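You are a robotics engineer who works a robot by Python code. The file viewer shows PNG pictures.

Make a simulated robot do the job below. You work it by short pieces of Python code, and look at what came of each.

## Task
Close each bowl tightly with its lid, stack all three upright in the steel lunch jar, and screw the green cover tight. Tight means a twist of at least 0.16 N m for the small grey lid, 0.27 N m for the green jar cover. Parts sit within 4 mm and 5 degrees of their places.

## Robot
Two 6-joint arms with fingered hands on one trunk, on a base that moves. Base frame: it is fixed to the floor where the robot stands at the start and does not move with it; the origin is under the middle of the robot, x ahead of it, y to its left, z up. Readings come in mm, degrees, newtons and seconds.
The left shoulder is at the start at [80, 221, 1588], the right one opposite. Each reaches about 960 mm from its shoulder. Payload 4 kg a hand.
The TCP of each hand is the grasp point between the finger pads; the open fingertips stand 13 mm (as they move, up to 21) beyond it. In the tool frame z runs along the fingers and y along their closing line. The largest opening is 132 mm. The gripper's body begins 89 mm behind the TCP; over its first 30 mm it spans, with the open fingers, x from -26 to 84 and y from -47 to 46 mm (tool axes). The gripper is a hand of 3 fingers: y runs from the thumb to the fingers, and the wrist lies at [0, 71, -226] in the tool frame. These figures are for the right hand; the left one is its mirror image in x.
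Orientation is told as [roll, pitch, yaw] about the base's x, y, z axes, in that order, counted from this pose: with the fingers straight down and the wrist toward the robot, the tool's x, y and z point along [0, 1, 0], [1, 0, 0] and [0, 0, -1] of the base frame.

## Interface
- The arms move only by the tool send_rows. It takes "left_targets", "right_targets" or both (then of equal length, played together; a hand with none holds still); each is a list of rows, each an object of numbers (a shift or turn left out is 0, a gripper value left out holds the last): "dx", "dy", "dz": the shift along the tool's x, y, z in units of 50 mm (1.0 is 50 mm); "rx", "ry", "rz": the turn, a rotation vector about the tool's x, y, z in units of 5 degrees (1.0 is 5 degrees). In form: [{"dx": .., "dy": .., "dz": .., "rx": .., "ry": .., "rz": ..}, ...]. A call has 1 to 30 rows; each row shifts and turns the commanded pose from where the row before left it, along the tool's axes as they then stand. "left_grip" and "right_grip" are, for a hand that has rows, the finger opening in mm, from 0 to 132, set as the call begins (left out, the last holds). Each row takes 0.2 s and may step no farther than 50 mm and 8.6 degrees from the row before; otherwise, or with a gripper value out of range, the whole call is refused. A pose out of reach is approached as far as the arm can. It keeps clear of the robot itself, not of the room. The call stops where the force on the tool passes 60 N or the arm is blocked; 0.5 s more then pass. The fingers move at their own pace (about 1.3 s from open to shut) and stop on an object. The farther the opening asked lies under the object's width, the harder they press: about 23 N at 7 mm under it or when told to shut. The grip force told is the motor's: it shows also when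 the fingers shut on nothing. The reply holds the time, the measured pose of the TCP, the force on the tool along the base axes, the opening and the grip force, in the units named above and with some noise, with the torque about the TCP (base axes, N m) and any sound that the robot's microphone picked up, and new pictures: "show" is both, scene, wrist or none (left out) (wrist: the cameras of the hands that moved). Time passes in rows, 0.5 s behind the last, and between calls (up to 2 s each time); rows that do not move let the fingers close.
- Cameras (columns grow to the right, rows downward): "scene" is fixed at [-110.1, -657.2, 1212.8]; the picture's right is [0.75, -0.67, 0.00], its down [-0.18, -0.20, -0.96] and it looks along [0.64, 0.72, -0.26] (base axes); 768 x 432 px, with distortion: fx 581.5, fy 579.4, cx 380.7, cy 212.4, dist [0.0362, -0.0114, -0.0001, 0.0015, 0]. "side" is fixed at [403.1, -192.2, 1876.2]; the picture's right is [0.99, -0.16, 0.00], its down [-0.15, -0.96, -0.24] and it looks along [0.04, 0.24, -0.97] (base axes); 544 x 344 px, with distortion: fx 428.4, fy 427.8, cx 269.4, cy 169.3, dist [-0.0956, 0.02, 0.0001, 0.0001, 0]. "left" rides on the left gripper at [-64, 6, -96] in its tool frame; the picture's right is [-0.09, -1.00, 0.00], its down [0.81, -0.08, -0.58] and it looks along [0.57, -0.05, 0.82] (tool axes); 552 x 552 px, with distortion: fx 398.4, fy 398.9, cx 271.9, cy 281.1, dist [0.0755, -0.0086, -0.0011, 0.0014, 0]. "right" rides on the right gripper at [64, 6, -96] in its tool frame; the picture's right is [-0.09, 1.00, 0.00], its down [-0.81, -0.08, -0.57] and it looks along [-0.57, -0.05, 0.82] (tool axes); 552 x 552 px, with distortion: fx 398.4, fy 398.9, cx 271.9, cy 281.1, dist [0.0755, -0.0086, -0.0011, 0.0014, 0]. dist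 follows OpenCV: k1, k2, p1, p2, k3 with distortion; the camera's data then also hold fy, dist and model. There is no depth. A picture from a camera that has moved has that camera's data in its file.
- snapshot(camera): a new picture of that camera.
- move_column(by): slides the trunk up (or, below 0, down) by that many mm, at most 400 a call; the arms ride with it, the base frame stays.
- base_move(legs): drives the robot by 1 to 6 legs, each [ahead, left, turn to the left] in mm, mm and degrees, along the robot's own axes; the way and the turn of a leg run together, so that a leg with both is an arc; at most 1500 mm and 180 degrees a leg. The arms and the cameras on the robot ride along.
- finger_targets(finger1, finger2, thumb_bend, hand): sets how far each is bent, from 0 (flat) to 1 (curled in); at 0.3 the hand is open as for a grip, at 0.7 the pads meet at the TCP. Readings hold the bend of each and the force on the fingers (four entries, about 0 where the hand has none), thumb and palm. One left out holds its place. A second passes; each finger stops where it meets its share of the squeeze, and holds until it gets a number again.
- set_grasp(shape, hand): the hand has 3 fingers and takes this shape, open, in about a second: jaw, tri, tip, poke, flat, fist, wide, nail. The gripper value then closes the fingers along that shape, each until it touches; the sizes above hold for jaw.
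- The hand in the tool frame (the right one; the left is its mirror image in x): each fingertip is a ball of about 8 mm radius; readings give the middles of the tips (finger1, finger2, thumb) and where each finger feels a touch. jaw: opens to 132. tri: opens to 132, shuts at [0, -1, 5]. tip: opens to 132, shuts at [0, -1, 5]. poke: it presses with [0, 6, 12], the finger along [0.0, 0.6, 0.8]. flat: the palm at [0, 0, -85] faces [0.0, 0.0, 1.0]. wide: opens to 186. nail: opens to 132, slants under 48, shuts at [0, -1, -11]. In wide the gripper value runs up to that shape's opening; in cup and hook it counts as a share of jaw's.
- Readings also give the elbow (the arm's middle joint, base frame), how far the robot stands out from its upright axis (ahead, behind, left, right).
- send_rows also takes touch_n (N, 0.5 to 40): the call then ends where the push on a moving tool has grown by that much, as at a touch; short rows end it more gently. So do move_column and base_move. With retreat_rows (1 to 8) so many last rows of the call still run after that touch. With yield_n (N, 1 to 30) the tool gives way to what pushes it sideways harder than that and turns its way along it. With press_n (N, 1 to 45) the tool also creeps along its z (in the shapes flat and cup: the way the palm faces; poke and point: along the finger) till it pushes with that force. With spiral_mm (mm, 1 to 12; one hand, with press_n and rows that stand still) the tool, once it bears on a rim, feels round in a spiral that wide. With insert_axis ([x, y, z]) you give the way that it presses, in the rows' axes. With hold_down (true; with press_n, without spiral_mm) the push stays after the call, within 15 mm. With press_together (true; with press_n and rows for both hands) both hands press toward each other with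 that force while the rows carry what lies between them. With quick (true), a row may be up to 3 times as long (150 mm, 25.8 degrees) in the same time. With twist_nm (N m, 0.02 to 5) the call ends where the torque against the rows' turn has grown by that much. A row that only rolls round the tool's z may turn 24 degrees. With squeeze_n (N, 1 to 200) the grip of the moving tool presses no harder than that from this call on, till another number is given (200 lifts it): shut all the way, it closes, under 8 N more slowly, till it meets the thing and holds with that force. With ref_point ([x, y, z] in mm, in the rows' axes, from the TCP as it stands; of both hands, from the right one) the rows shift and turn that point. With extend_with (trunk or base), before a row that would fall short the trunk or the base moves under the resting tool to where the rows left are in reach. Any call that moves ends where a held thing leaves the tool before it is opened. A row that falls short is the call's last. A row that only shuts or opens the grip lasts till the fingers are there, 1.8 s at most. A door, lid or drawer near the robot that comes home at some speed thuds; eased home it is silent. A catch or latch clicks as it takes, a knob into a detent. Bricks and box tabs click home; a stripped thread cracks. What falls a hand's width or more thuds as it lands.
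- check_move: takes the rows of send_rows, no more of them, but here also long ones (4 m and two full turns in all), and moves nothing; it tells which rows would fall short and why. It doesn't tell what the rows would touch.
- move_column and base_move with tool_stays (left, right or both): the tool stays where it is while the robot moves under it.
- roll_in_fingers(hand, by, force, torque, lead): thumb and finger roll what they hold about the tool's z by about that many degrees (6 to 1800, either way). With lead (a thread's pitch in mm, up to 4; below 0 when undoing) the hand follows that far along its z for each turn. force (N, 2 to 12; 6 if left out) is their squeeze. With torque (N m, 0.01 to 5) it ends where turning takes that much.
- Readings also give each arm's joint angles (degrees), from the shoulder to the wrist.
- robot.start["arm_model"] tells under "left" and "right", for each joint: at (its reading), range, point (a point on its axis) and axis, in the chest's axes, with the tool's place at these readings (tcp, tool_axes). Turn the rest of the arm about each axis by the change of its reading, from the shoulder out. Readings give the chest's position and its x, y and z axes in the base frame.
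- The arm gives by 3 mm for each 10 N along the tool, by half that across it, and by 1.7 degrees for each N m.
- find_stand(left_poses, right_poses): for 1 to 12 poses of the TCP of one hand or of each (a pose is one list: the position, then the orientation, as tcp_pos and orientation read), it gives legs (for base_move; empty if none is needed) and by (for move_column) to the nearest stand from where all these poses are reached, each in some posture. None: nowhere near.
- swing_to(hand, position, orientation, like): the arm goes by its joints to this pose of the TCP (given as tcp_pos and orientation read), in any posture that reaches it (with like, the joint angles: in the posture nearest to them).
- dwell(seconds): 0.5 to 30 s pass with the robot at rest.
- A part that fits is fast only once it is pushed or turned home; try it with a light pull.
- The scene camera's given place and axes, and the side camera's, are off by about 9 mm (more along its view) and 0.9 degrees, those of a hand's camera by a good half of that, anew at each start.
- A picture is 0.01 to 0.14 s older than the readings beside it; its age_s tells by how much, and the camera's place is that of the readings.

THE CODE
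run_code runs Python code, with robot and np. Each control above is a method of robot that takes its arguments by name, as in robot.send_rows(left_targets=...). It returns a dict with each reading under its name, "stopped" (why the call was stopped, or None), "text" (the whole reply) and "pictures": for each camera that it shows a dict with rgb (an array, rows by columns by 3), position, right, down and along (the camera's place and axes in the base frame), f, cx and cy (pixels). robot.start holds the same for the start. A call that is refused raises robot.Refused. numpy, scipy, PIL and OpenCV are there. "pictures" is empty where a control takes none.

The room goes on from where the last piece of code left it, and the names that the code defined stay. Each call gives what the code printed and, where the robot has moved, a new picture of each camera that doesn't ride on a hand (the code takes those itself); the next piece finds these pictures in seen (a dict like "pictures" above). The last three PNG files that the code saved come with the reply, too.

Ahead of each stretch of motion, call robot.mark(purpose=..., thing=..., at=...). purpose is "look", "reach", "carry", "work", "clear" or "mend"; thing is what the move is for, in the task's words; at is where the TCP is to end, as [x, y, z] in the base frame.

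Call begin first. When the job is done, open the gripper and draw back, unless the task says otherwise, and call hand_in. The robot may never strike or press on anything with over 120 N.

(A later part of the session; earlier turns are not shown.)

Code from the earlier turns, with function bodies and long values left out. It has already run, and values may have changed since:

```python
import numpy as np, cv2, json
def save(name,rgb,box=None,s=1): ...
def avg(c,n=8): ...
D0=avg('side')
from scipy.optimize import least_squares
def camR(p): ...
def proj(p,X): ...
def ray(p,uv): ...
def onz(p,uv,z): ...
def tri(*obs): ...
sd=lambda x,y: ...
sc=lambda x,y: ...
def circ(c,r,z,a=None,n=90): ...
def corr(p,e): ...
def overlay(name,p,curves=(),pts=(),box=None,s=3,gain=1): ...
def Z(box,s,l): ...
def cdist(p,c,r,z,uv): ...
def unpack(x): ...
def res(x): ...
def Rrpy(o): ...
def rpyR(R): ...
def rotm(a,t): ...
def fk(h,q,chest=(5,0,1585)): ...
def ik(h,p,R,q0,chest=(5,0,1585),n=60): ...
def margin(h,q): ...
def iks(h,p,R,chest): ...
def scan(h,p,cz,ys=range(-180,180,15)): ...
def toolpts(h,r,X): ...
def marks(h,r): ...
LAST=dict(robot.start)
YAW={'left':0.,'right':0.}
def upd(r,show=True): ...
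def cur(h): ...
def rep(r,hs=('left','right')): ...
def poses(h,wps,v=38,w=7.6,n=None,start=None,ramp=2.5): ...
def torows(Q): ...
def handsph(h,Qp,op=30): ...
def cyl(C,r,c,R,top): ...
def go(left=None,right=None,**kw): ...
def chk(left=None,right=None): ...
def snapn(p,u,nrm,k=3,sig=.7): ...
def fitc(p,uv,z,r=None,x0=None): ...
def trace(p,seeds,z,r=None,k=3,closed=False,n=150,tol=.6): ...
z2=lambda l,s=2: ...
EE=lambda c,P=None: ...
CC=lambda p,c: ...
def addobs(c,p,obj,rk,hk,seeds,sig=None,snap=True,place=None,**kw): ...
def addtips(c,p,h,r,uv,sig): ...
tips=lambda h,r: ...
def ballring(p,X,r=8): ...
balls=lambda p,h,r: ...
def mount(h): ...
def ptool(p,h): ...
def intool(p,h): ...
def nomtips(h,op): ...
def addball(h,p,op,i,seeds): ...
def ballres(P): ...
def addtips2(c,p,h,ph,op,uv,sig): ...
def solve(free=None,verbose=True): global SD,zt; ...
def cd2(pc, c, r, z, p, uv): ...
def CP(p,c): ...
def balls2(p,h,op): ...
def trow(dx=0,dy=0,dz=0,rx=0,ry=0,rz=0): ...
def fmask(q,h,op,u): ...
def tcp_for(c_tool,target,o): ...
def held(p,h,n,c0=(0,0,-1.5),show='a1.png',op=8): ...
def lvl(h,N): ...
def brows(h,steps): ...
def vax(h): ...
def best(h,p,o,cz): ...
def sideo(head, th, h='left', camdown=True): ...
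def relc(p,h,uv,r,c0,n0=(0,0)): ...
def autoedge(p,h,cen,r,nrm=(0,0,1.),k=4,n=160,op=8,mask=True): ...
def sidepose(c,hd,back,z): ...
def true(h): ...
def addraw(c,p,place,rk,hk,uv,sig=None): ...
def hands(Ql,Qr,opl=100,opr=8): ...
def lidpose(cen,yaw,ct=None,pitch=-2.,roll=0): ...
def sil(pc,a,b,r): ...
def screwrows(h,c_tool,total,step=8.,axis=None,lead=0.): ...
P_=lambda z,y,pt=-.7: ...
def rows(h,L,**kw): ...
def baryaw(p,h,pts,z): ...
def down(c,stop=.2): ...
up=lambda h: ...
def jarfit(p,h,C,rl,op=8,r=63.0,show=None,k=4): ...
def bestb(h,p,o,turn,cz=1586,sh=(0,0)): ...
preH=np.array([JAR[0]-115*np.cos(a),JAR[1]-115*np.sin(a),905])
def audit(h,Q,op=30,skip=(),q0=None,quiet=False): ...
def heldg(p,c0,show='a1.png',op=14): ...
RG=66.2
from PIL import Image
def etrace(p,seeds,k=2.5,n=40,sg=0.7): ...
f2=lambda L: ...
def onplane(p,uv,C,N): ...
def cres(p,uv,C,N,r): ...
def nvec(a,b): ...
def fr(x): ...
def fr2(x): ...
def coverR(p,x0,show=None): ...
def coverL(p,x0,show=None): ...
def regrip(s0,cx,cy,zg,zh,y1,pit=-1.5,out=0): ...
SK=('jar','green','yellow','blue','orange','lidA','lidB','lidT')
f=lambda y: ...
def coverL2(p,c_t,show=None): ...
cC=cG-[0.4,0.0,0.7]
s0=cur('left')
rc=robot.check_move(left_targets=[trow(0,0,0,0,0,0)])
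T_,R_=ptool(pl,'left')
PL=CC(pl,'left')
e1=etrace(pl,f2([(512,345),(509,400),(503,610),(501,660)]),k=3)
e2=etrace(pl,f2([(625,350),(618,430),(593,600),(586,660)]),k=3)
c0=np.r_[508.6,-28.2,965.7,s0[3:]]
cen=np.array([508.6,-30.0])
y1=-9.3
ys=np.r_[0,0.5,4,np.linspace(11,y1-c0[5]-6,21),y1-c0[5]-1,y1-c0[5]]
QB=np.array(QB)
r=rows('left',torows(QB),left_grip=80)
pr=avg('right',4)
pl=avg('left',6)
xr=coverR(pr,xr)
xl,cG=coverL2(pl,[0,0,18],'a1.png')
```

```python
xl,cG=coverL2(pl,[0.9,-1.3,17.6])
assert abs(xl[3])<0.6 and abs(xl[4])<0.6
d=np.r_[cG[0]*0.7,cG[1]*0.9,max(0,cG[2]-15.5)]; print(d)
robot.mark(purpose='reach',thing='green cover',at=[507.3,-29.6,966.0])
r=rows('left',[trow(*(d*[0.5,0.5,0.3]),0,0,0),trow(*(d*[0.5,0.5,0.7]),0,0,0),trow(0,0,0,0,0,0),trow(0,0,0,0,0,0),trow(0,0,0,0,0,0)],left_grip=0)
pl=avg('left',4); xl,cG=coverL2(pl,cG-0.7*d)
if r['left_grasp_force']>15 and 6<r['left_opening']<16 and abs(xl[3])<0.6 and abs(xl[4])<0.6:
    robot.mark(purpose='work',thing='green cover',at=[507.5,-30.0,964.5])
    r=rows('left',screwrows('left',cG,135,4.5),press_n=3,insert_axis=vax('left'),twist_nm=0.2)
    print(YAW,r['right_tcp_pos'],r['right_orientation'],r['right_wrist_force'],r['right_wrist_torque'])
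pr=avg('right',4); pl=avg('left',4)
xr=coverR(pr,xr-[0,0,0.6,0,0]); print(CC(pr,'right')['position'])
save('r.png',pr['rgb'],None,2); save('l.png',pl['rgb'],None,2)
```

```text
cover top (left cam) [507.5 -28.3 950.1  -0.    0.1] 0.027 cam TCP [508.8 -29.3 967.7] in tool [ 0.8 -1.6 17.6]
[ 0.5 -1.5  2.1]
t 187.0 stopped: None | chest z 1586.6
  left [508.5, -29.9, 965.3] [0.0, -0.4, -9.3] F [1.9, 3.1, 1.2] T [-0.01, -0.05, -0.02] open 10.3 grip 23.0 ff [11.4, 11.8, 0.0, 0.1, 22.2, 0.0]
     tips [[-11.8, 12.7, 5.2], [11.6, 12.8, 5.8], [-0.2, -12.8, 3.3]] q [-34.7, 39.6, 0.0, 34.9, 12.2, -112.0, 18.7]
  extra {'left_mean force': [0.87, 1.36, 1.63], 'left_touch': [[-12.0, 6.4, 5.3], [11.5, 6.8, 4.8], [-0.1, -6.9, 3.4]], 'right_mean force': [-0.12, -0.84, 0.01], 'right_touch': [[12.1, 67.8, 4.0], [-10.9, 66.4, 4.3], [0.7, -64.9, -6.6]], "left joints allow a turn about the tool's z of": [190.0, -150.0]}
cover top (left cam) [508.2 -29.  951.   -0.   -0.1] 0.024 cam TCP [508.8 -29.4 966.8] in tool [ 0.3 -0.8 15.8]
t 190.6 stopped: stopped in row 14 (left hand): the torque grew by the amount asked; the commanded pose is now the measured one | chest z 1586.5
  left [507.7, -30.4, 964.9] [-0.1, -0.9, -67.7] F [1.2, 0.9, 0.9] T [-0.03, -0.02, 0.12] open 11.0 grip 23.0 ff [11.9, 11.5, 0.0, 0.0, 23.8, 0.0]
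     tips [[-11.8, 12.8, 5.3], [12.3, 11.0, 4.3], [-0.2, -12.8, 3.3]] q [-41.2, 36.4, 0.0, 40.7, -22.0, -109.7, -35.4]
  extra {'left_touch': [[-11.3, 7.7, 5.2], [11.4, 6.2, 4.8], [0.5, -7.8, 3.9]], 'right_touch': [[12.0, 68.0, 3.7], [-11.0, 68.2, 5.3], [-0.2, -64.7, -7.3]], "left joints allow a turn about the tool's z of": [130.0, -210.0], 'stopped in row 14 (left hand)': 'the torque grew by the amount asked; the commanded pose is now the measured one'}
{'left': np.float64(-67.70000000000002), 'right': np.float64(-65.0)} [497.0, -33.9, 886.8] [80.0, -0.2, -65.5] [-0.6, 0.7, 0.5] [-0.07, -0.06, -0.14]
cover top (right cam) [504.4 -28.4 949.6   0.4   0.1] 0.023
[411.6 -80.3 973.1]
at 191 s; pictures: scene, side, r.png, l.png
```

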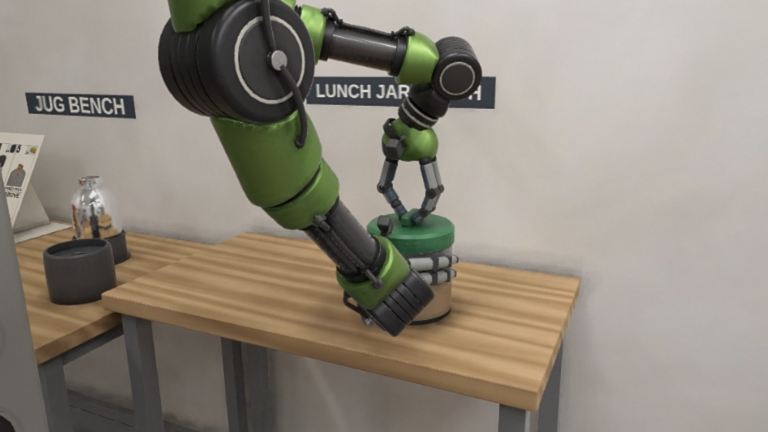

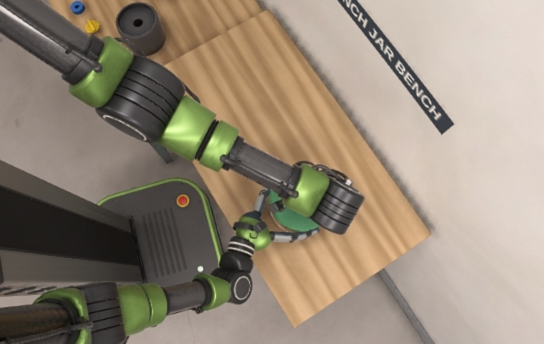

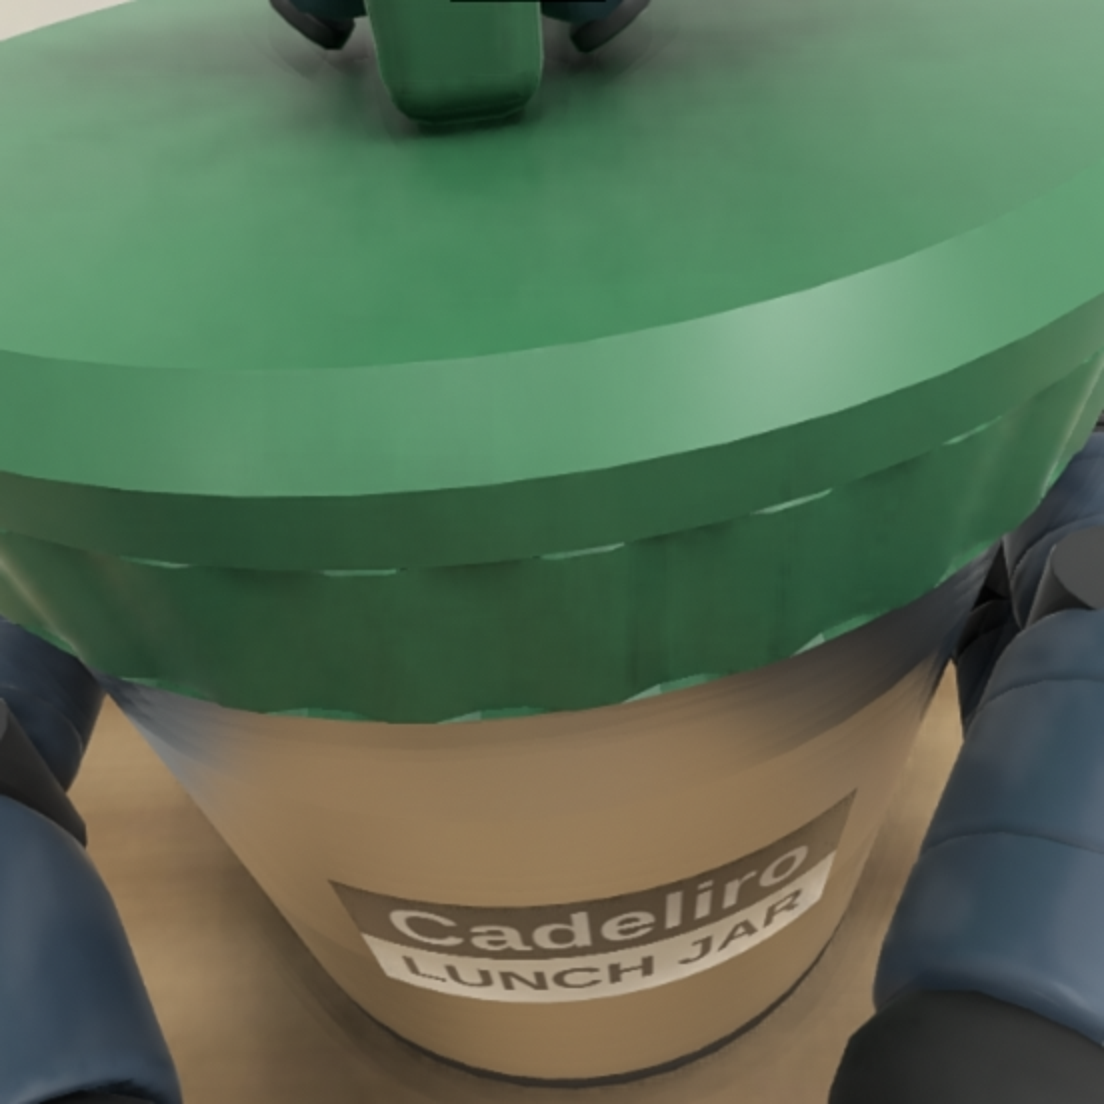

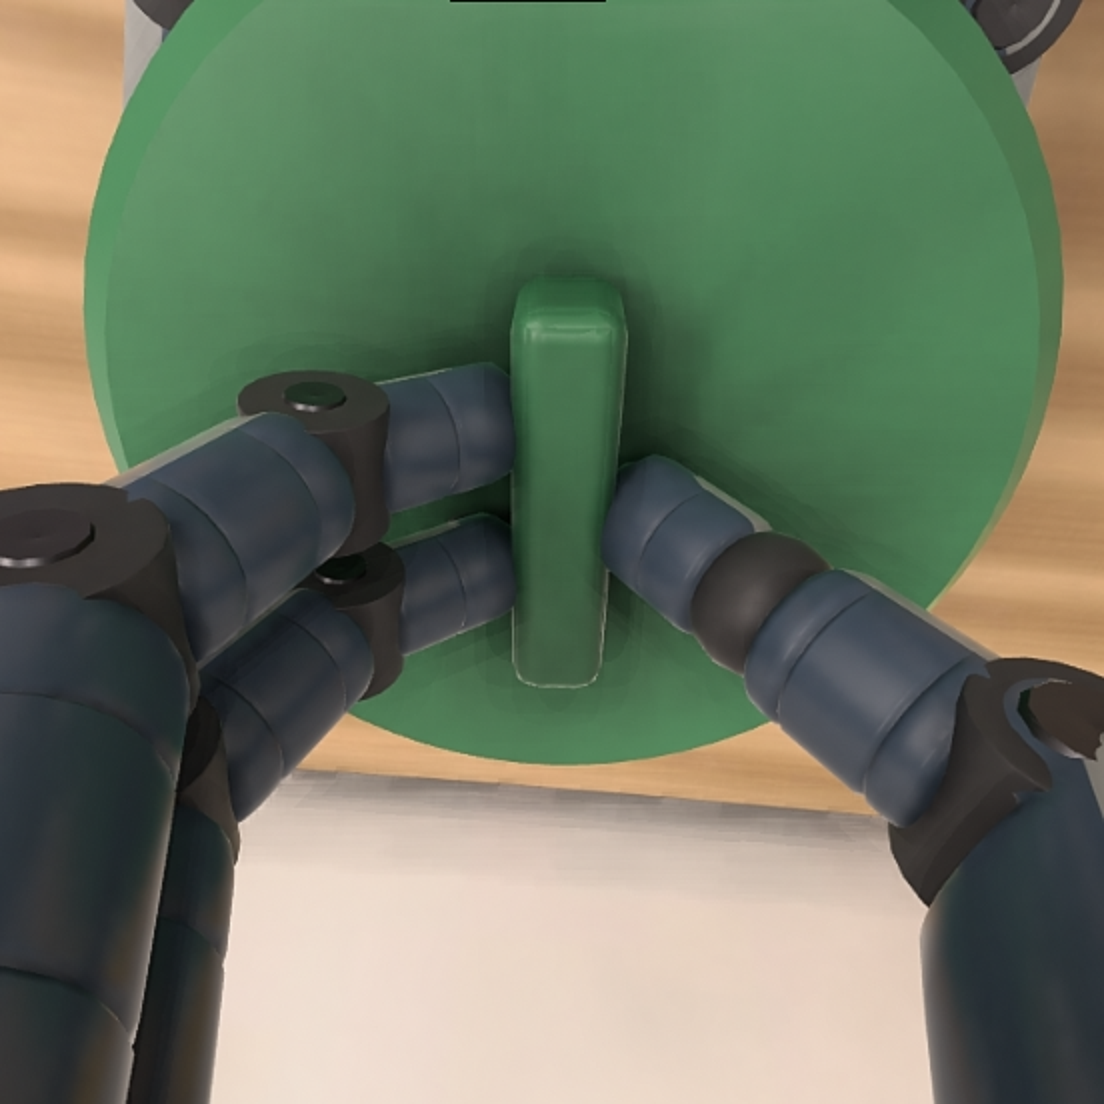

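```python
xl,cG=coverL2(pl,cG)
robot.mark(purpose='work',thing='green cover',at=[507.7,-30.4,964.6])
r=rows('left',screwrows('left',cG,12,1.5)+[trow(0,0,0,0,0,0)]*3,press_n=3,insert_axis=vax('left'),twist_nm=0.36)
print(r['text'])
pr=avg('right',4); pl=avg('left',4)
xr=coverR(pr,xr); print(CC(pr,'right')['position'])
save('r.png',pr['rgb'],None,2); save('l.png',pl['rgb'],None,2)
```

```text
cover top (left cam) [508.9 -28.6 949.9   0.1   0.1] 0.024 cam TCP [509.  -29.3 965.7] in tool [ 0.2 -0.8 15.8]
t 194.5 stopped: None | chest z 1586.6
  left [507.6, -30.3, 964.7] [-0.2, -0.9, -79.5] F [2.0, -1.0, 3.1] T [-0.04, 0.02, 0.36] open 11.4 grip 23.0 ff [16.2, 10.0, 0.0, 0.0, 24.4, 0.1]
     tips [[-11.9, 13.4, 4.8], [12.3, 10.8, 4.6], [-0.2, -12.8, 3.3]] q [-42.2, 33.9, 0.0, 45.1, -27.6, -106.9, -46.2]
  extra {'left_mean force': [1.99, -1.61, 2.68], 'left_touch': [[-12.4, 8.9, 5.0], [11.6, 4.9, 3.9], [1.2, -7.1, 3.3]], 'right_mean force': [-1.71, 2.01, -0.16], 'right_touch': [[12.5, 67.6, 5.0], [-10.5, 68.0, 5.1], [0.0, -65.4, -6.7]], "left joints allow a turn about the tool's z of": [120.0, -220.0]}
time_s: 194.5
left_tcp_pos: [507.6, -30.3, 964.7]
left_orientation: [-0.2, -0.9, -79.5]
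left_wrist_force: [2.0, -1.0, 3.1]
left_mean force: [1.99, -1.61, 2.68]
left_wrist_torque: [-0.04, 0.02, 0.36]
left_opening: 11.4
left_grasp_force: 23.0
left_shape: jaw
left_bend: [0.66, 0.69, 0.67]
left_finger forces: [16.2, 10.0, 0.0, 0.0, 24.4, 0.1]
left_fingertips: [[-11.9, 13.4, 4.8], [12.3, 10.8, 4.6], [-0.2, -12.8, 3.3]]
left_touch: [[-12.4, 8.9, 5.0], [11.6, 4.9, 3.9], [1.2, -7.1, 3.3]]
left_joint angles: [-42.2, 33.9, 0.0, 45.1, -27.6, -106.9, -46.2]
left_elbow: [247.2, 90.8, 1295.5]
right_tcp_pos: [496.9, -34.0, 886.8]
right_orientation: [80.0, -0.2, -65.6]
right_wrist_force: [-1.2, 1.9, 1.1]
right_mean force: [-1.71, 2.01, -0.16]
right_wrist_torque: [-0.09, -0.03, -0.24]
right_opening: 126.5
right_grasp_force: 22.5
right_shape: wide
right_bend: [0.3, 0.31, 0.33]
right_finger forces: [5.8, 16.5, 0.0, 0.1, 24.3, 0.0]
right_fingertips: [[12.0, 74.2, 4.5], [-11.4, 72.9, 4.9], [-0.1, -73.6, 3.8]]
right_touch: [[12.5, 67.6, 5.0], [-10.5, 68.0, 5.1], [0.0, -65.4, -6.7]]
right_joint angles: [2.3, -3.2, 0.0, 44.7, 108.6, -64.4, -44.5]
right_elbow: [125.6, -206.2, 1208.1]
left joints allow a turn about the tool's z of: [120.0, -220.0]
trunk travel left (down, up): [-839.0, 1.0]
robot x, y, heading: [4.0, 0.8, 7.4]
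stands out: [560.0, 290.0, 321.0, 297.0]
chest position: [3.1, -1.9, 1586.6]
chest axes: [[0.9916, 0.1296, -0.0019], [-0.1296, 0.9916, 0.0009], [0.002, -0.0006, 1.0]]
cover top (right cam) [ 415.2  -73.9 1039.1   -1.1   -2.2] 0.398
[414.  -79.3 973.2]
at 195 s; pictures: scene, side, r.png, l.png
```

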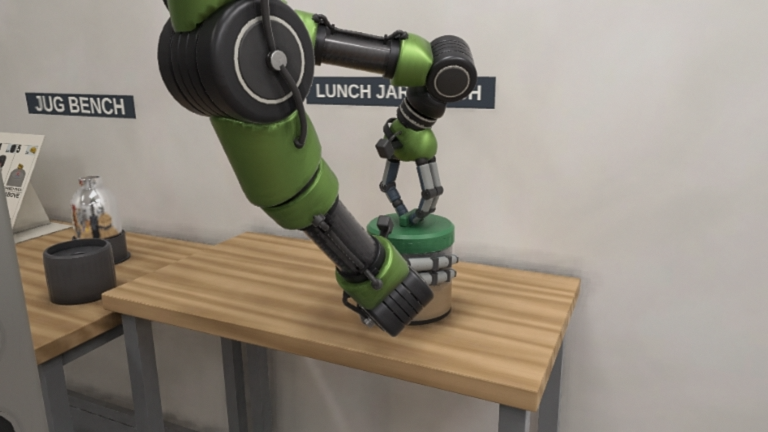

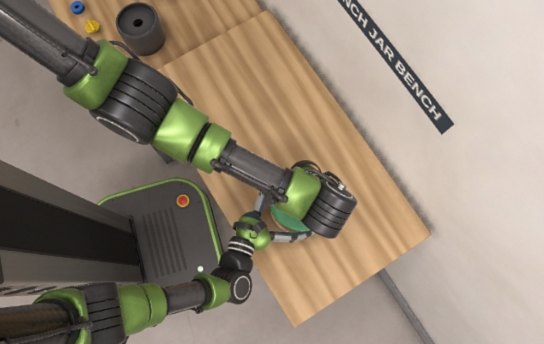

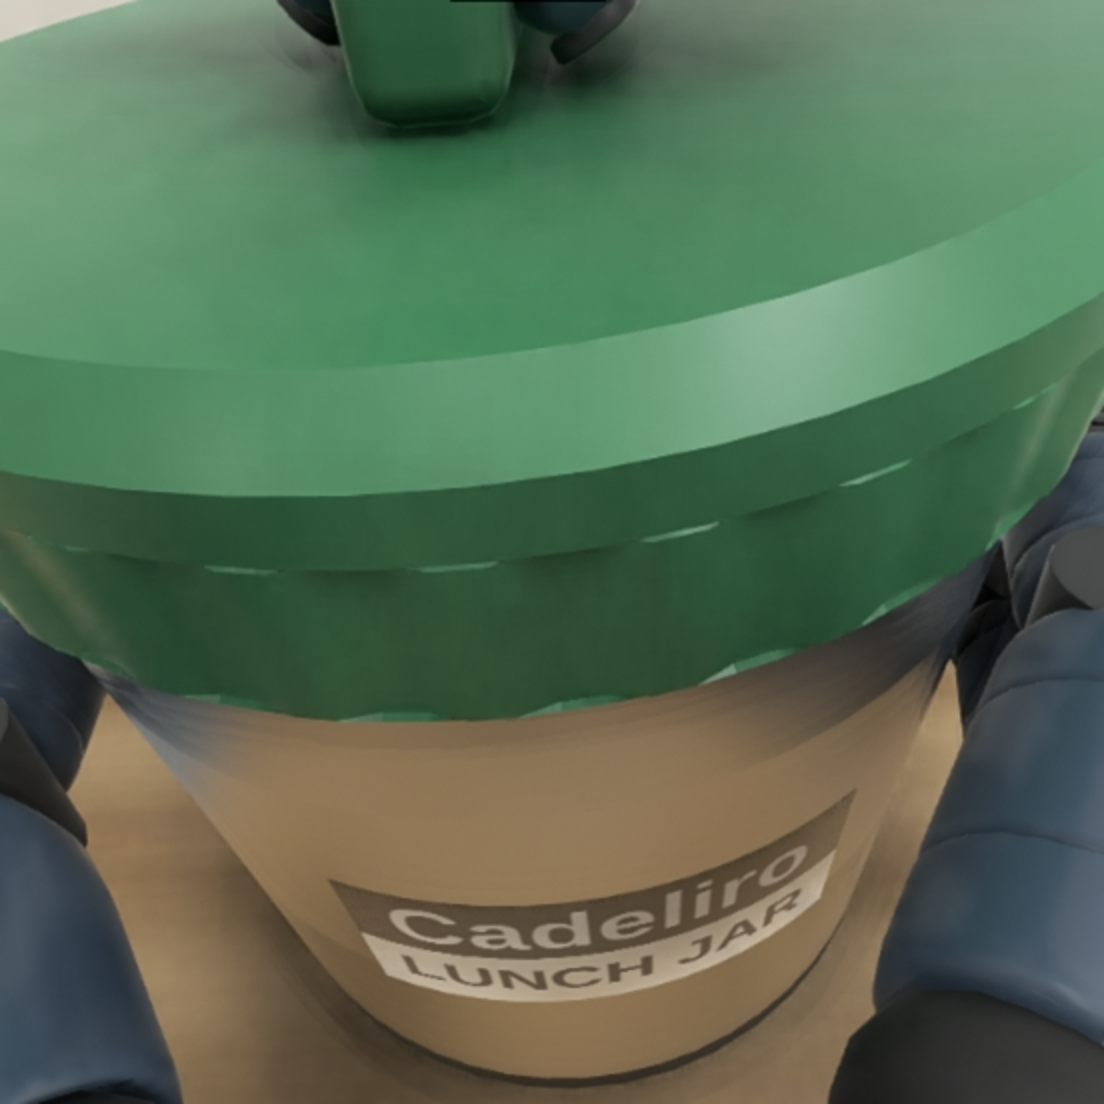

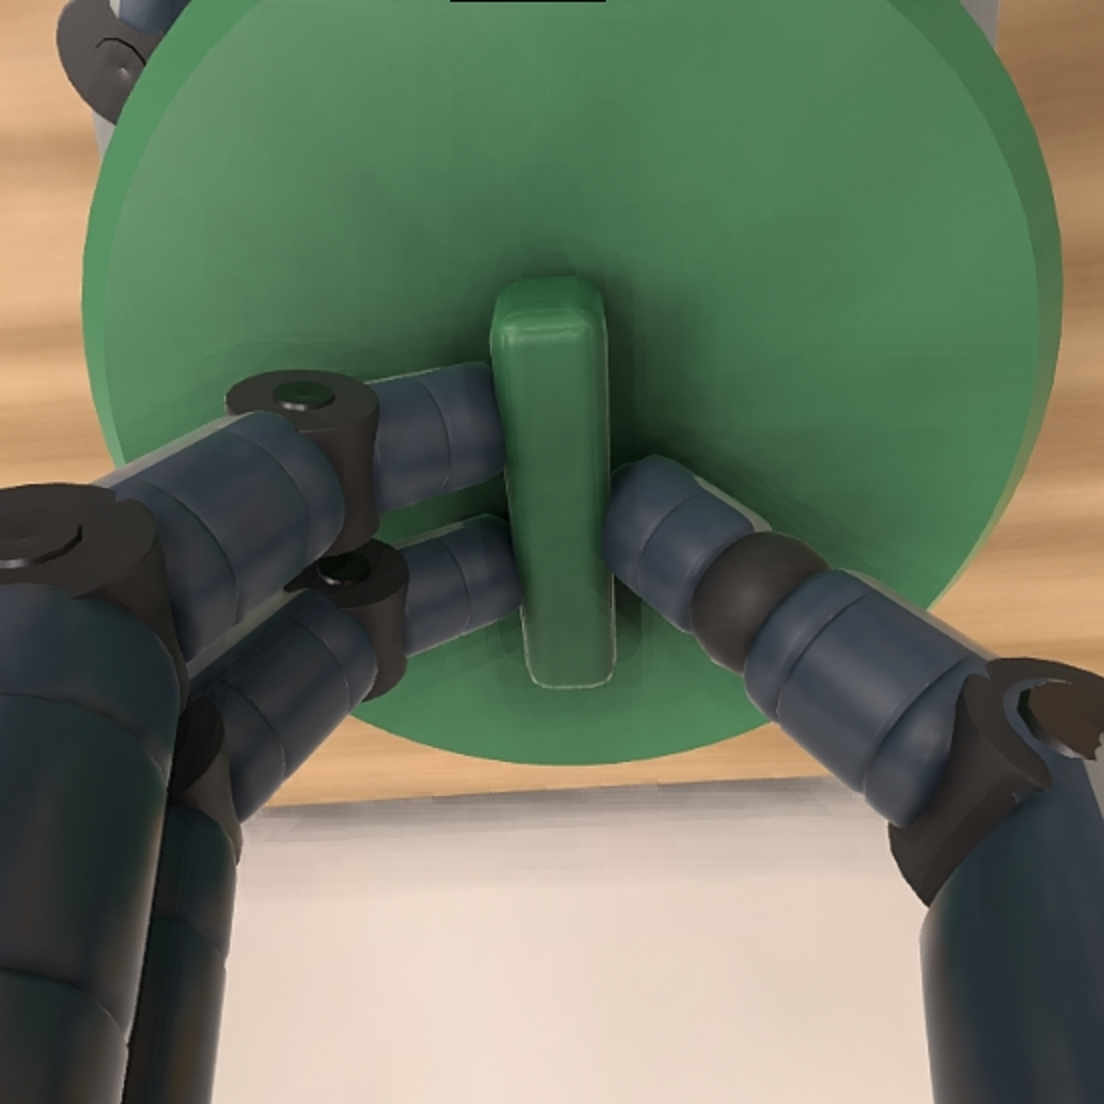

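```python
robot.mark(purpose='work',thing='green cover',at=[507.6,-30.3,964.6])
r=rows('left',screwrows('left',cG,4.5,1.5)+[trow(0,0,0,0,0,0)]*3,twist_nm=0.2)
print(r['text'])
pr=avg('right',4); pl=avg('left',4)
xl,cG=coverL2(pl,cG)
save('r.png',pr['rgb'],None,2); save('l.png',pl['rgb'],None,2)
```

```text
t 195.8 stopped: None | chest z 1586.6
  left [507.6, -30.3, 964.5] [-0.1, -0.8, -83.9] F [3.2, -0.9, 1.3] T [0.03, -0.08, 0.41] open 11.8 grip 23.2 ff [17.2, 10.0, 0.1, 0.0, 25.7, 0.0]
     tips [[-12.5, 14.7, 3.8], [12.1, 10.0, 4.1], [-0.2, -12.8, 3.3]] q [-42.6, 32.9, 0.0, 46.7, -29.6, -105.6, -50.2]
  extra {'left_mean force': [2.63, -0.85, 2.13], 'left_touch': [[-11.7, 9.9, 3.9], [10.0, 5.5, 4.1], [0.4, -6.3, 2.6]], 'right_mean force': [-2.21, 1.04, -0.21], 'right_touch': [[11.9, 68.7, 3.4], [-10.9, 67.0, 5.1], [0.0, -64.8, -7.2]], "left joints allow a turn about the tool's z of": [120.0, -230.0]}
time_s: 195.8
left_tcp_pos: [507.6, -30.3, 964.5]
left_orientation: [-0.1, -0.8, -83.9]
left_wrist_force: [3.2, -0.9, 1.3]
left_mean force: [2.63, -0.85, 2.13]
left_wrist_torque: [0.03, -0.08, 0.41]
left_opening: 11.8
left_grasp_force: 23.2
left_shape: jaw
left_bend: [0.66, 0.69, 0.67]
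left_finger forces: [17.2, 10.0, 0.1, 0.0, 25.7, 0.0]
left_fingertips: [[-12.5, 14.7, 3.8], [12.1, 10.0, 4.1], [-0.2, -12.8, 3.3]]
left_touch: [[-11.7, 9.9, 3.9], [10.0, 5.5, 4.1], [0.4, -6.3, 2.6]]
left_joint angles: [-42.6, 32.9, 0.0, 46.7, -29.6, -105.6, -50.2]
left_elbow: [241.6, 92.7, 1292.3]
right_tcp_pos: [496.9, -34.0, 886.8]
right_orientation: [80.0, -0.2, -65.6]
right_wrist_force: [-2.3, 0.7, -0.3]
right_mean force: [-2.21, 1.04, -0.21]
right_wrist_torque: [-0.05, -0.03, -0.25]
right_opening: 126.5
right_grasp_force: 21.6
right_shape: wide
right_bend: [0.3, 0.31, 0.33]
right_finger forces: [6.0, 16.7, 0.0, 0.1, 24.2, 0.0]
right_fingertips: [[12.0, 74.2, 4.5], [-11.4, 72.9, 4.9], [-0.1, -73.6, 3.8]]
right_touch: [[11.9, 68.7, 3.4], [-10.9, 67.0, 5.1], [0.0, -64.8, -7.2]]
right_joint angles: [2.3, -3.3, 0.0, 44.7, 108.6, -64.4, -44.5]
right_elbow: [123.6, -205.7, 1208.5]
left joints allow a turn about the tool's z of: [120.0, -230.0]
trunk travel left (down, up): [-839.0, 1.0]
robot x, y, heading: [4.0, 0.8, 7.4]
stands out: [554.0, 290.0, 321.0, 297.0]
chest position: [3.3, -1.8, 1586.6]
chest axes: [[0.9916, 0.1296, -0.002], [-0.1296, 0.9916, 0.0008], [0.0021, -0.0006, 1.0]]
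cover top (left cam) [508.4 -29.2 950.4  -0.   -0. ] 0.026 cam TCP [508.2 -29.7 965.9] in tool [ 0.3 -0.7 15.5]
at 196 s; pictures: scene, side, r.png, l.png
```

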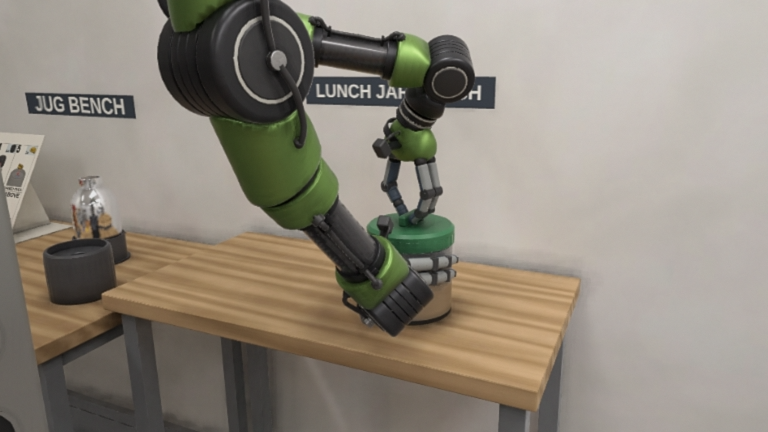

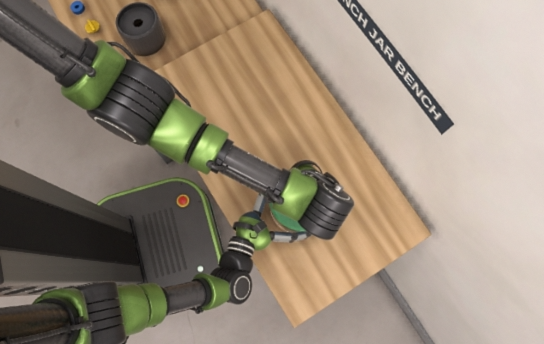

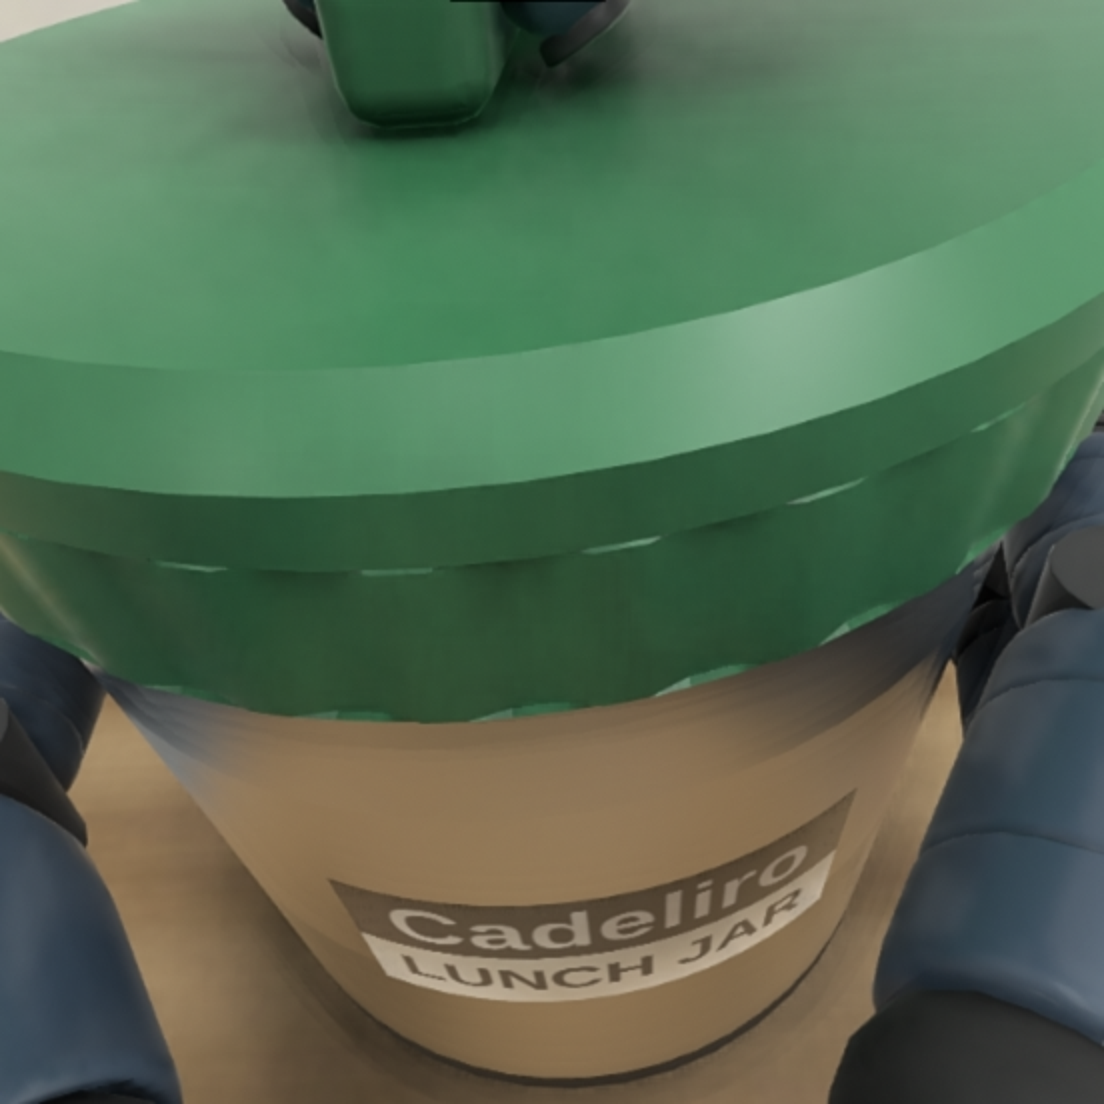

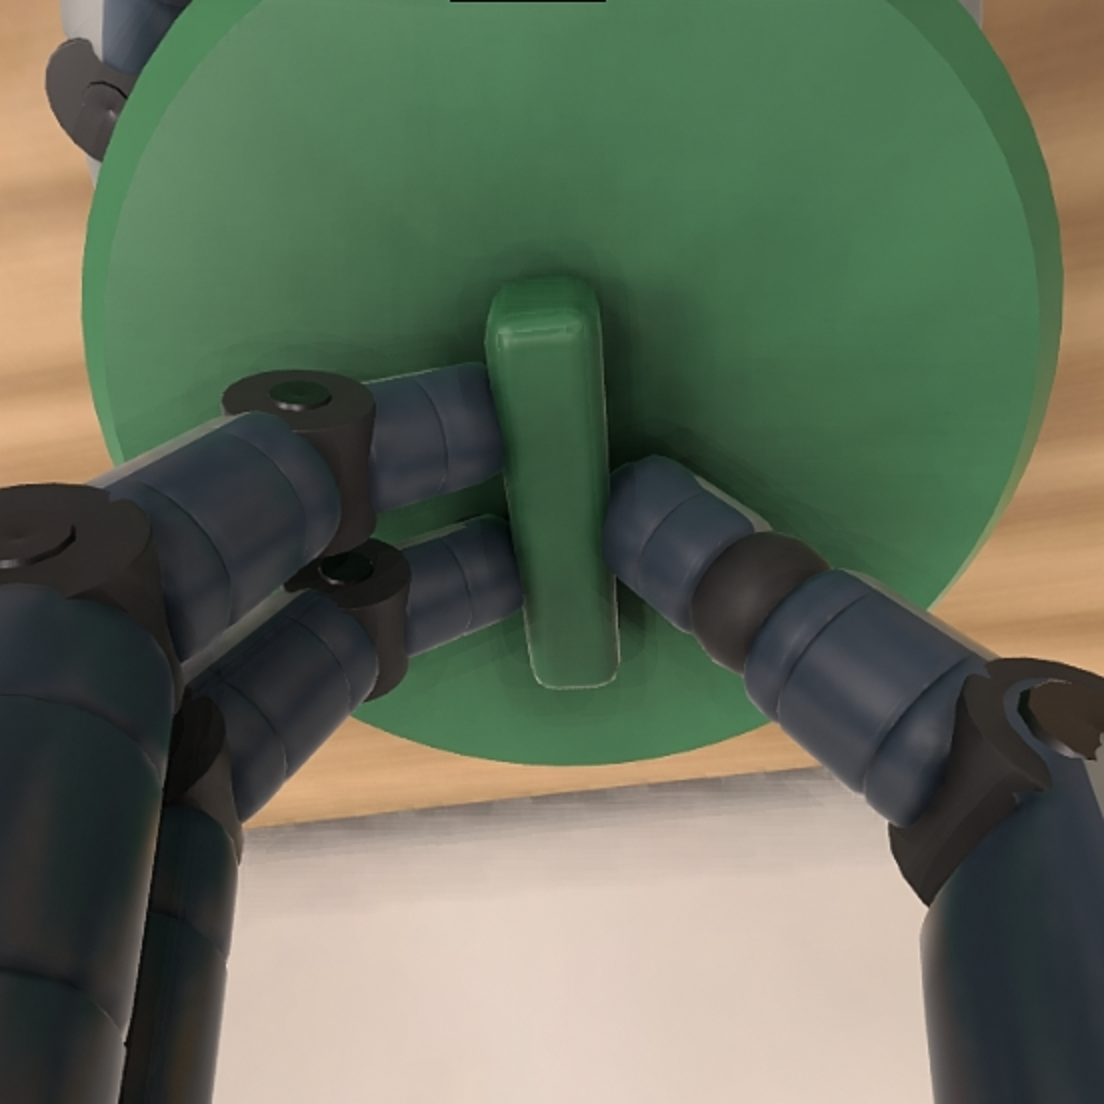

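```python
s0=cur('left'); sR=cur('right'); print(s0,sR,preH)
Q1=np.array([s0,s0+[0,0,0.5,0,0,0],s0+[0,0,4,0,0,0],s0+[0,0,14,0,0,0],s0+[0,0,27,0,0,0],s0+[0,3,38,0,0,-2]])
s1=Q1[-1]
for endL in ([505,75,1030,0,0,-115],[520,70,1025,0,0,-125],[490,80,1030,0,0,-130]):
    QL2=poses('left',[np.array(endL,float)],start=s1,v=22,n=10)
    print(endL,len(QL2)); audit('left',np.vstack([Q1,QL2[1:]]),44,skip=SK)
zR=Rrpy(sR[3:6]); print(zR)
T_,R_=ptool(pr,'right'); zt_=R_[:,2]; print(zt_)
tt=np.array([0,0,0,0.03,0.12,0.28,0.48,0.68,0.85,0.96,1.0])
QR2=np.array([np.r_[sR[:3]-zt_*115*t,sR[3:]] for t in tt]); print(QR2[-1])
audit('right',QR2,186,skip=SK)
print(robot.check_move(right_targets=torows(QR2))['text'])
```

```text
[507.6 -30.3 964.5  -0.1  -0.8 -83.9] [496.9 -34.  886.8  80.   -0.2 -65.6] [401.  -76.9 905. ]
[505, 75, 1030, 0, 0, -115] 11
left 15 rows; margins [9, 9, 8, 6, 4, 3, 3, 4, 5, 6, 7, 9, 11, 13, 14, 15] q end [-34.  15.  85. -41. -99. -95.] max dq 4 min elbow 45
   clear {}
[520, 70, 1025, 0, 0, -125] 11
left 15 rows; margins [9, 9, 8, 6, 4, 3, 3, 5, 6, 9, 11, 13, 16, 19, 21, 23] q end [ -34.   16.   84.  -39.  -92. -102.] max dq 5 min elbow 45
   clear {}
[490, 80, 1030, 0, 0, -130] 11
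left 15 rows; margins [9, 9, 8, 6, 4, 3, 3, 4, 6, 8, 11, 13, 16, 19, 22, 23] q end [ -34.   10.   92.  -39.  -91. -108.] max dq 6 min elbow 45
   clear {}
[[ 0.2  0.4  0.9]
 [ 0.1 -0.9  0.4]
 [ 1.   0.  -0.2]]
[ 0.9  0.4 -0.2]
[393.7 -80.7 906.5  80.   -0.2 -65.6]
right 10 rows; margins [42, 42, 42, 43, 46, 49, 47, 44, 42, 39, 38] q end [ 21. -20.  64.  93. -76. -39.] max dq 4 min elbow 44
   clear {'table': 51}
every row is in reach
right fingertips at the last pose, as now bent (base frame): [[431.0, -144.0, 919.0], [427.0, -145.0, 896.0], [367.0, -12.0, 907.0]]
at 196 s; pictures: scene, side
```

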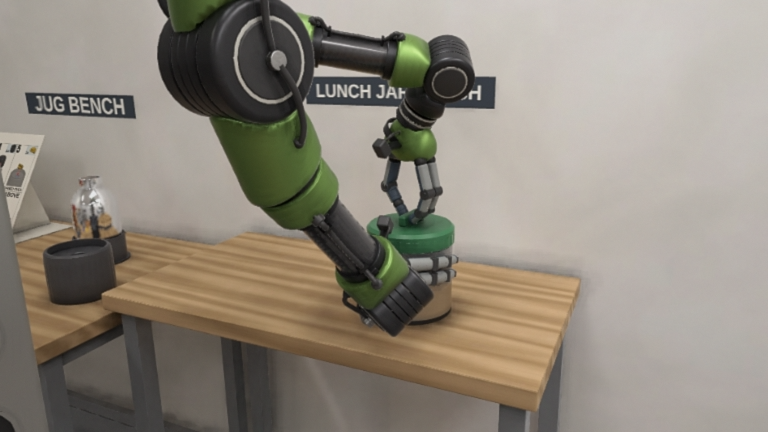

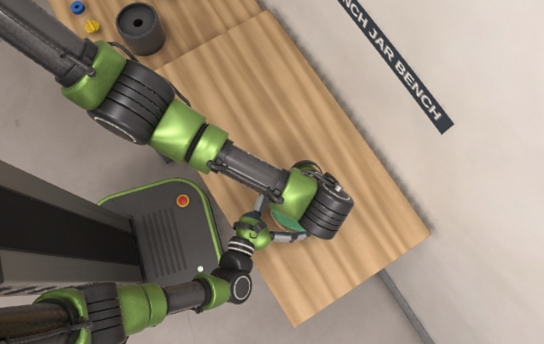

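```python
QL2=poses('left',[np.array([505,75,1030,0,0,-112.])],start=s1,v=22,n=10)
t_=robot.check_move(left_targets=torows(Q1)+torows(QL2))['text']; print(t_); assert 'every row is in reach' in t_
print([round(hands(a,[b],50,186)) for a,b in zip(QL2,QR2)])
robot.mark(purpose='clear',thing='green cover',at=[505.0,75.0,1030.0])
r=rows('left',torows(Q1),left_grip=50)
assert r['stopped'] is None and r['left_tcp_pos'][2]>997 and abs(r['left_wrist_force'][2])<3
robot.mark(purpose='clear',thing='steel lunch jar',at=list(map(float,QR2[-1][:3].round(1))))
r=robot.send_rows(left_targets=torows(QL2),right_targets=torows(QR2),right_grip=186,show='wrist'); upd(r)
print(r['text'])
pr=avg('right',6); pl=avg('left',6)
save('r.png',pr['rgb'],None,2); save('l.png',pl['rgb'],None,2)
```

```text
every row is in reach
left fingertips at the last pose, as now bent (base frame): [[489.0, 66.0, 1025.0], [514.0, 62.0, 1025.0], [511.0, 88.0, 1026.0]]
[61, 61, 64, 71, 86, 109, 130, 137, 148, 157, 161]
t 198.8 stopped: None | chest z 1586.6
  left [507.3, -27.8, 1002.3] [-0.1, -0.7, -86.5] F [0.1, -0.7, -0.6] T [0.0, -0.02, 0.01] open 50.0 grip 0.1 ff [0.0, 0.0, 0.1, 0.0, 0.0, 0.0]
     tips [[-11.8, 32.7, 4.4], [12.8, 33.1, 5.0], [-0.3, -34.3, 4.4]] q [-42.5, 30.0, 0.0, 57.8, -32.0, -111.4, -57.0]
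  extra {'right_touch': [[11.8, 67.7, 4.2], [-10.8, 67.9, 5.0], [-0.1, -64.7, -6.8]], "left joints allow a turn about the tool's z of": [110.0, -10.0]}
time_s: 201.4
left_tcp_pos: [506.6, 76.3, 1029.2]
left_orientation: [0.0, 0.1, -112.4]
left_wrist_force: [0.1, 0.9, -0.6]
left_wrist_torque: [-0.01, 0.02, 0.03]
left_opening: 50.2
left_grasp_force: 0.0
left_shape: jaw
left_bend: [0.55, 0.55, 0.55]
left_finger forces: [0.0, 0.0, 0.0, 0.0, 0.0, 0.0]
left_fingertips: [[-11.8, 32.7, 4.4], [12.8, 33.1, 5.0], [-0.3, -34.3, 4.4]]
left_joint angles: [-34.6, 15.3, 0.0, 84.5, -40.7, -100.4, -92.8]
left_elbow: [173.0, 167.0, 1233.1]
right_tcp_pos: [394.9, -80.7, 907.6]
right_orientation: [80.0, -0.1, -65.1]
right_wrist_force: [0.3, -0.2, -0.1]
right_wrist_torque: [0.02, 0.01, 0.0]
right_opening: 183.6
right_grasp_force: 0.1
right_shape: wide
right_bend: [0.02, 0.03, 0.24]
right_finger forces: [0.1, 0.0, 0.0, 0.1, 0.0, 0.0]
right_fingertips: [[11.9, 101.7, -11.4], [-11.6, 102.0, -11.8], [-0.3, -100.3, -13.4]]
right_joint angles: [21.7, -20.1, 0.0, 64.0, 92.3, -77.2, -39.3]
right_elbow: [18.8, -188.6, 1219.5]
left joints allow a turn about the tool's z of: [80.0, -20.0]
right joints allow a turn about the tool's z of: [80.0, -80.0]
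trunk travel left (down, up): [-839.0, 1.0]
robot x, y, heading: [4.0, 0.8, 7.4]
stands out: [557.0, 290.0, 320.0, 326.0]
chest position: [1.8, -0.9, 1586.3]
chest axes: [[0.9916, 0.1296, -0.0014], [-0.1296, 0.9916, 0.0006], [0.0015, -0.0004, 1.0]]
at 201 s; pictures: scene, side, r.png, l.png
```

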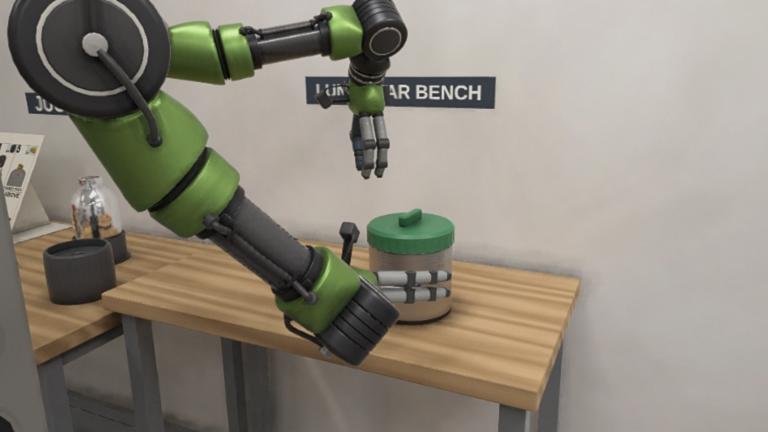

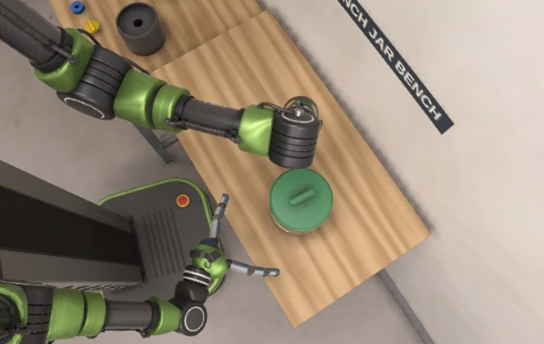

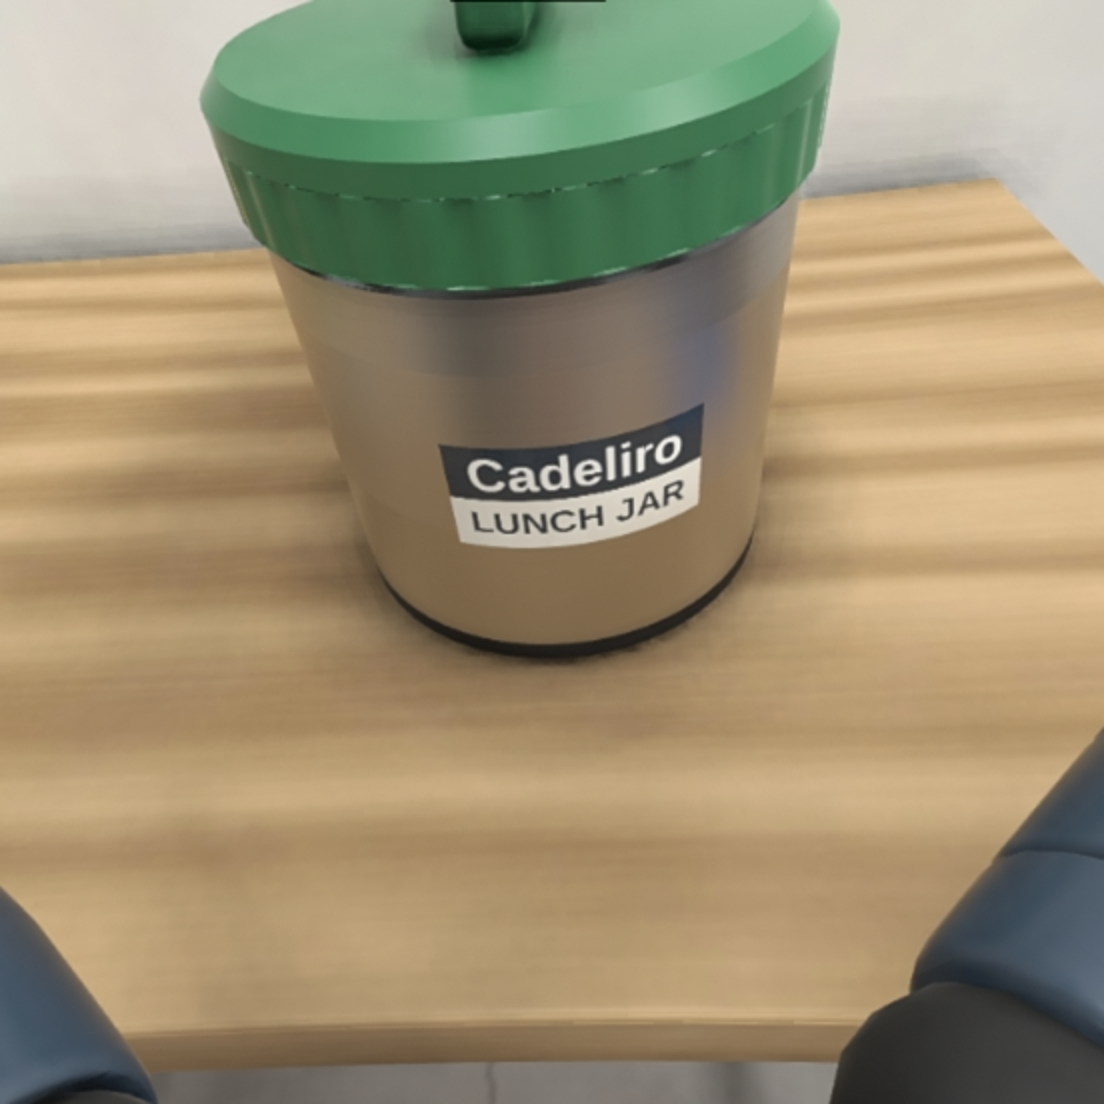

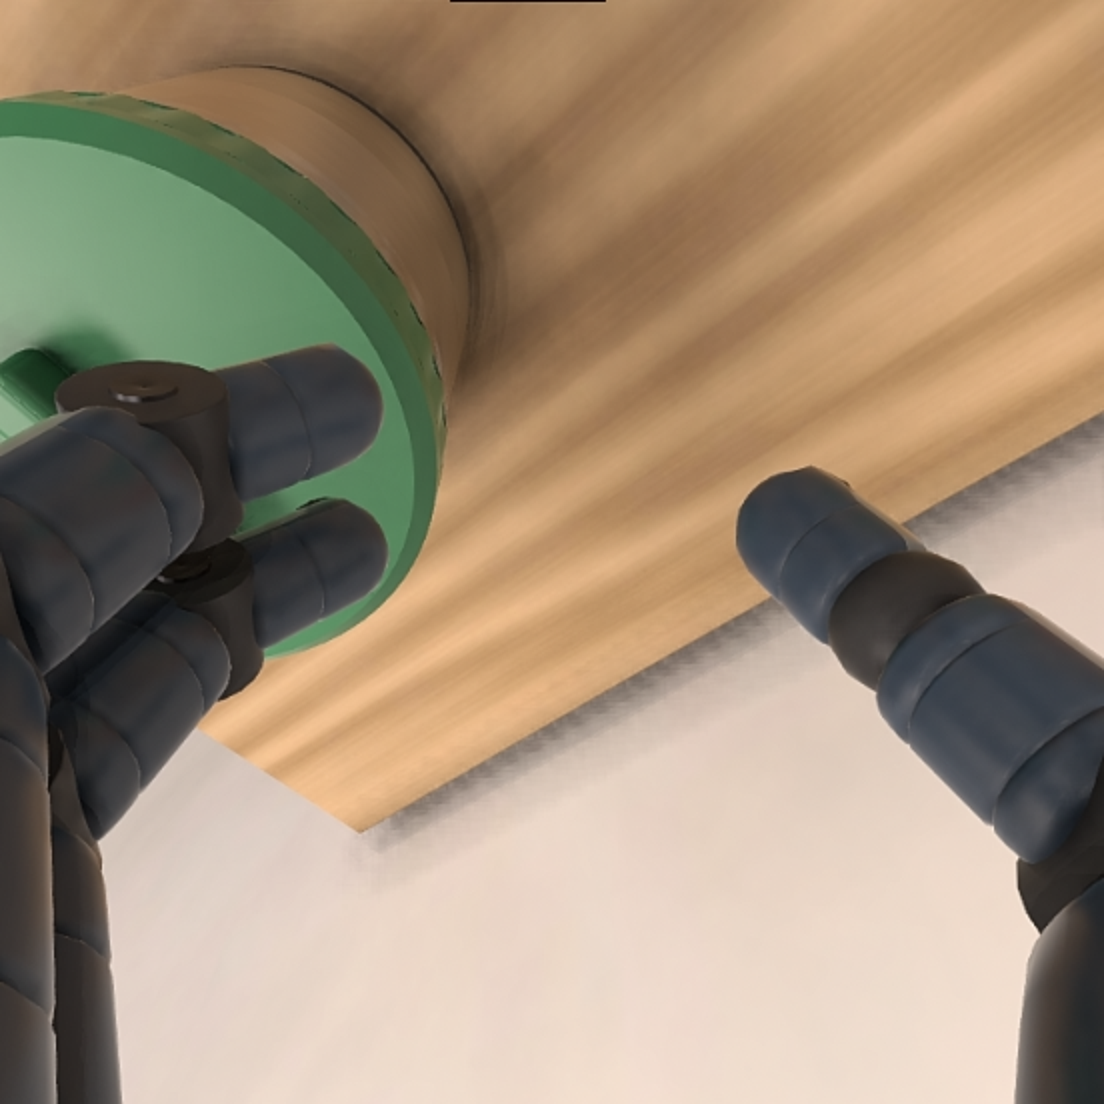

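```python
PR=CC(pr,'right')
rT=etrace(pr,f2([(225,95),(290,112),(380,121),(500,118),(620,97),(720,65),(790,25)]),k=4)
rO=etrace(pr,f2([(225,128),(300,153),(400,163),(520,160),(640,137),(740,103),(810,62)]),k=4)
f=lambda y:np.r_[cres(PR,rT,y[:3],nvec(*y[3:5]),RG),cres(PR,rO,y[:3]-5.1*nvec(*y[3:5]),nvec(*y[3:5]),71.2)]
s=least_squares(f,np.r_[505,-29,950,0,0],loss='soft_l1',f_scale=0.1); print('cover',s.x.round(1),np.median(np.abs(s.fun)).round(2))
b=onz(PR,f2([(490,52)]),s.x[2])[0]; print('bar end direction',np.degrees(np.arctan2(*(s.x[:2]-b[:2])[::-1])).round(1),'(under load about 15)')
sd_=avg('side',6); a=Image.fromarray(np.clip(D0['rgb'],0,255).astype(np.uint8)); b_=Image.fromarray(np.clip(sd_['rgb'],0,255).astype(np.uint8))
im=Image.new('RGB',(1088,344)); im.paste(a,(0,0)); im.paste(b_,(544,0)); im.resize((1632,516),Image.LANCZOS).save('cmp.png')
```

```text
cover [507.4 -27.8 949.7   0.2  -0.1] 0.06
bar end direction 16.6 (under load about 15)
at 201 s; pictures: cmp.png
```

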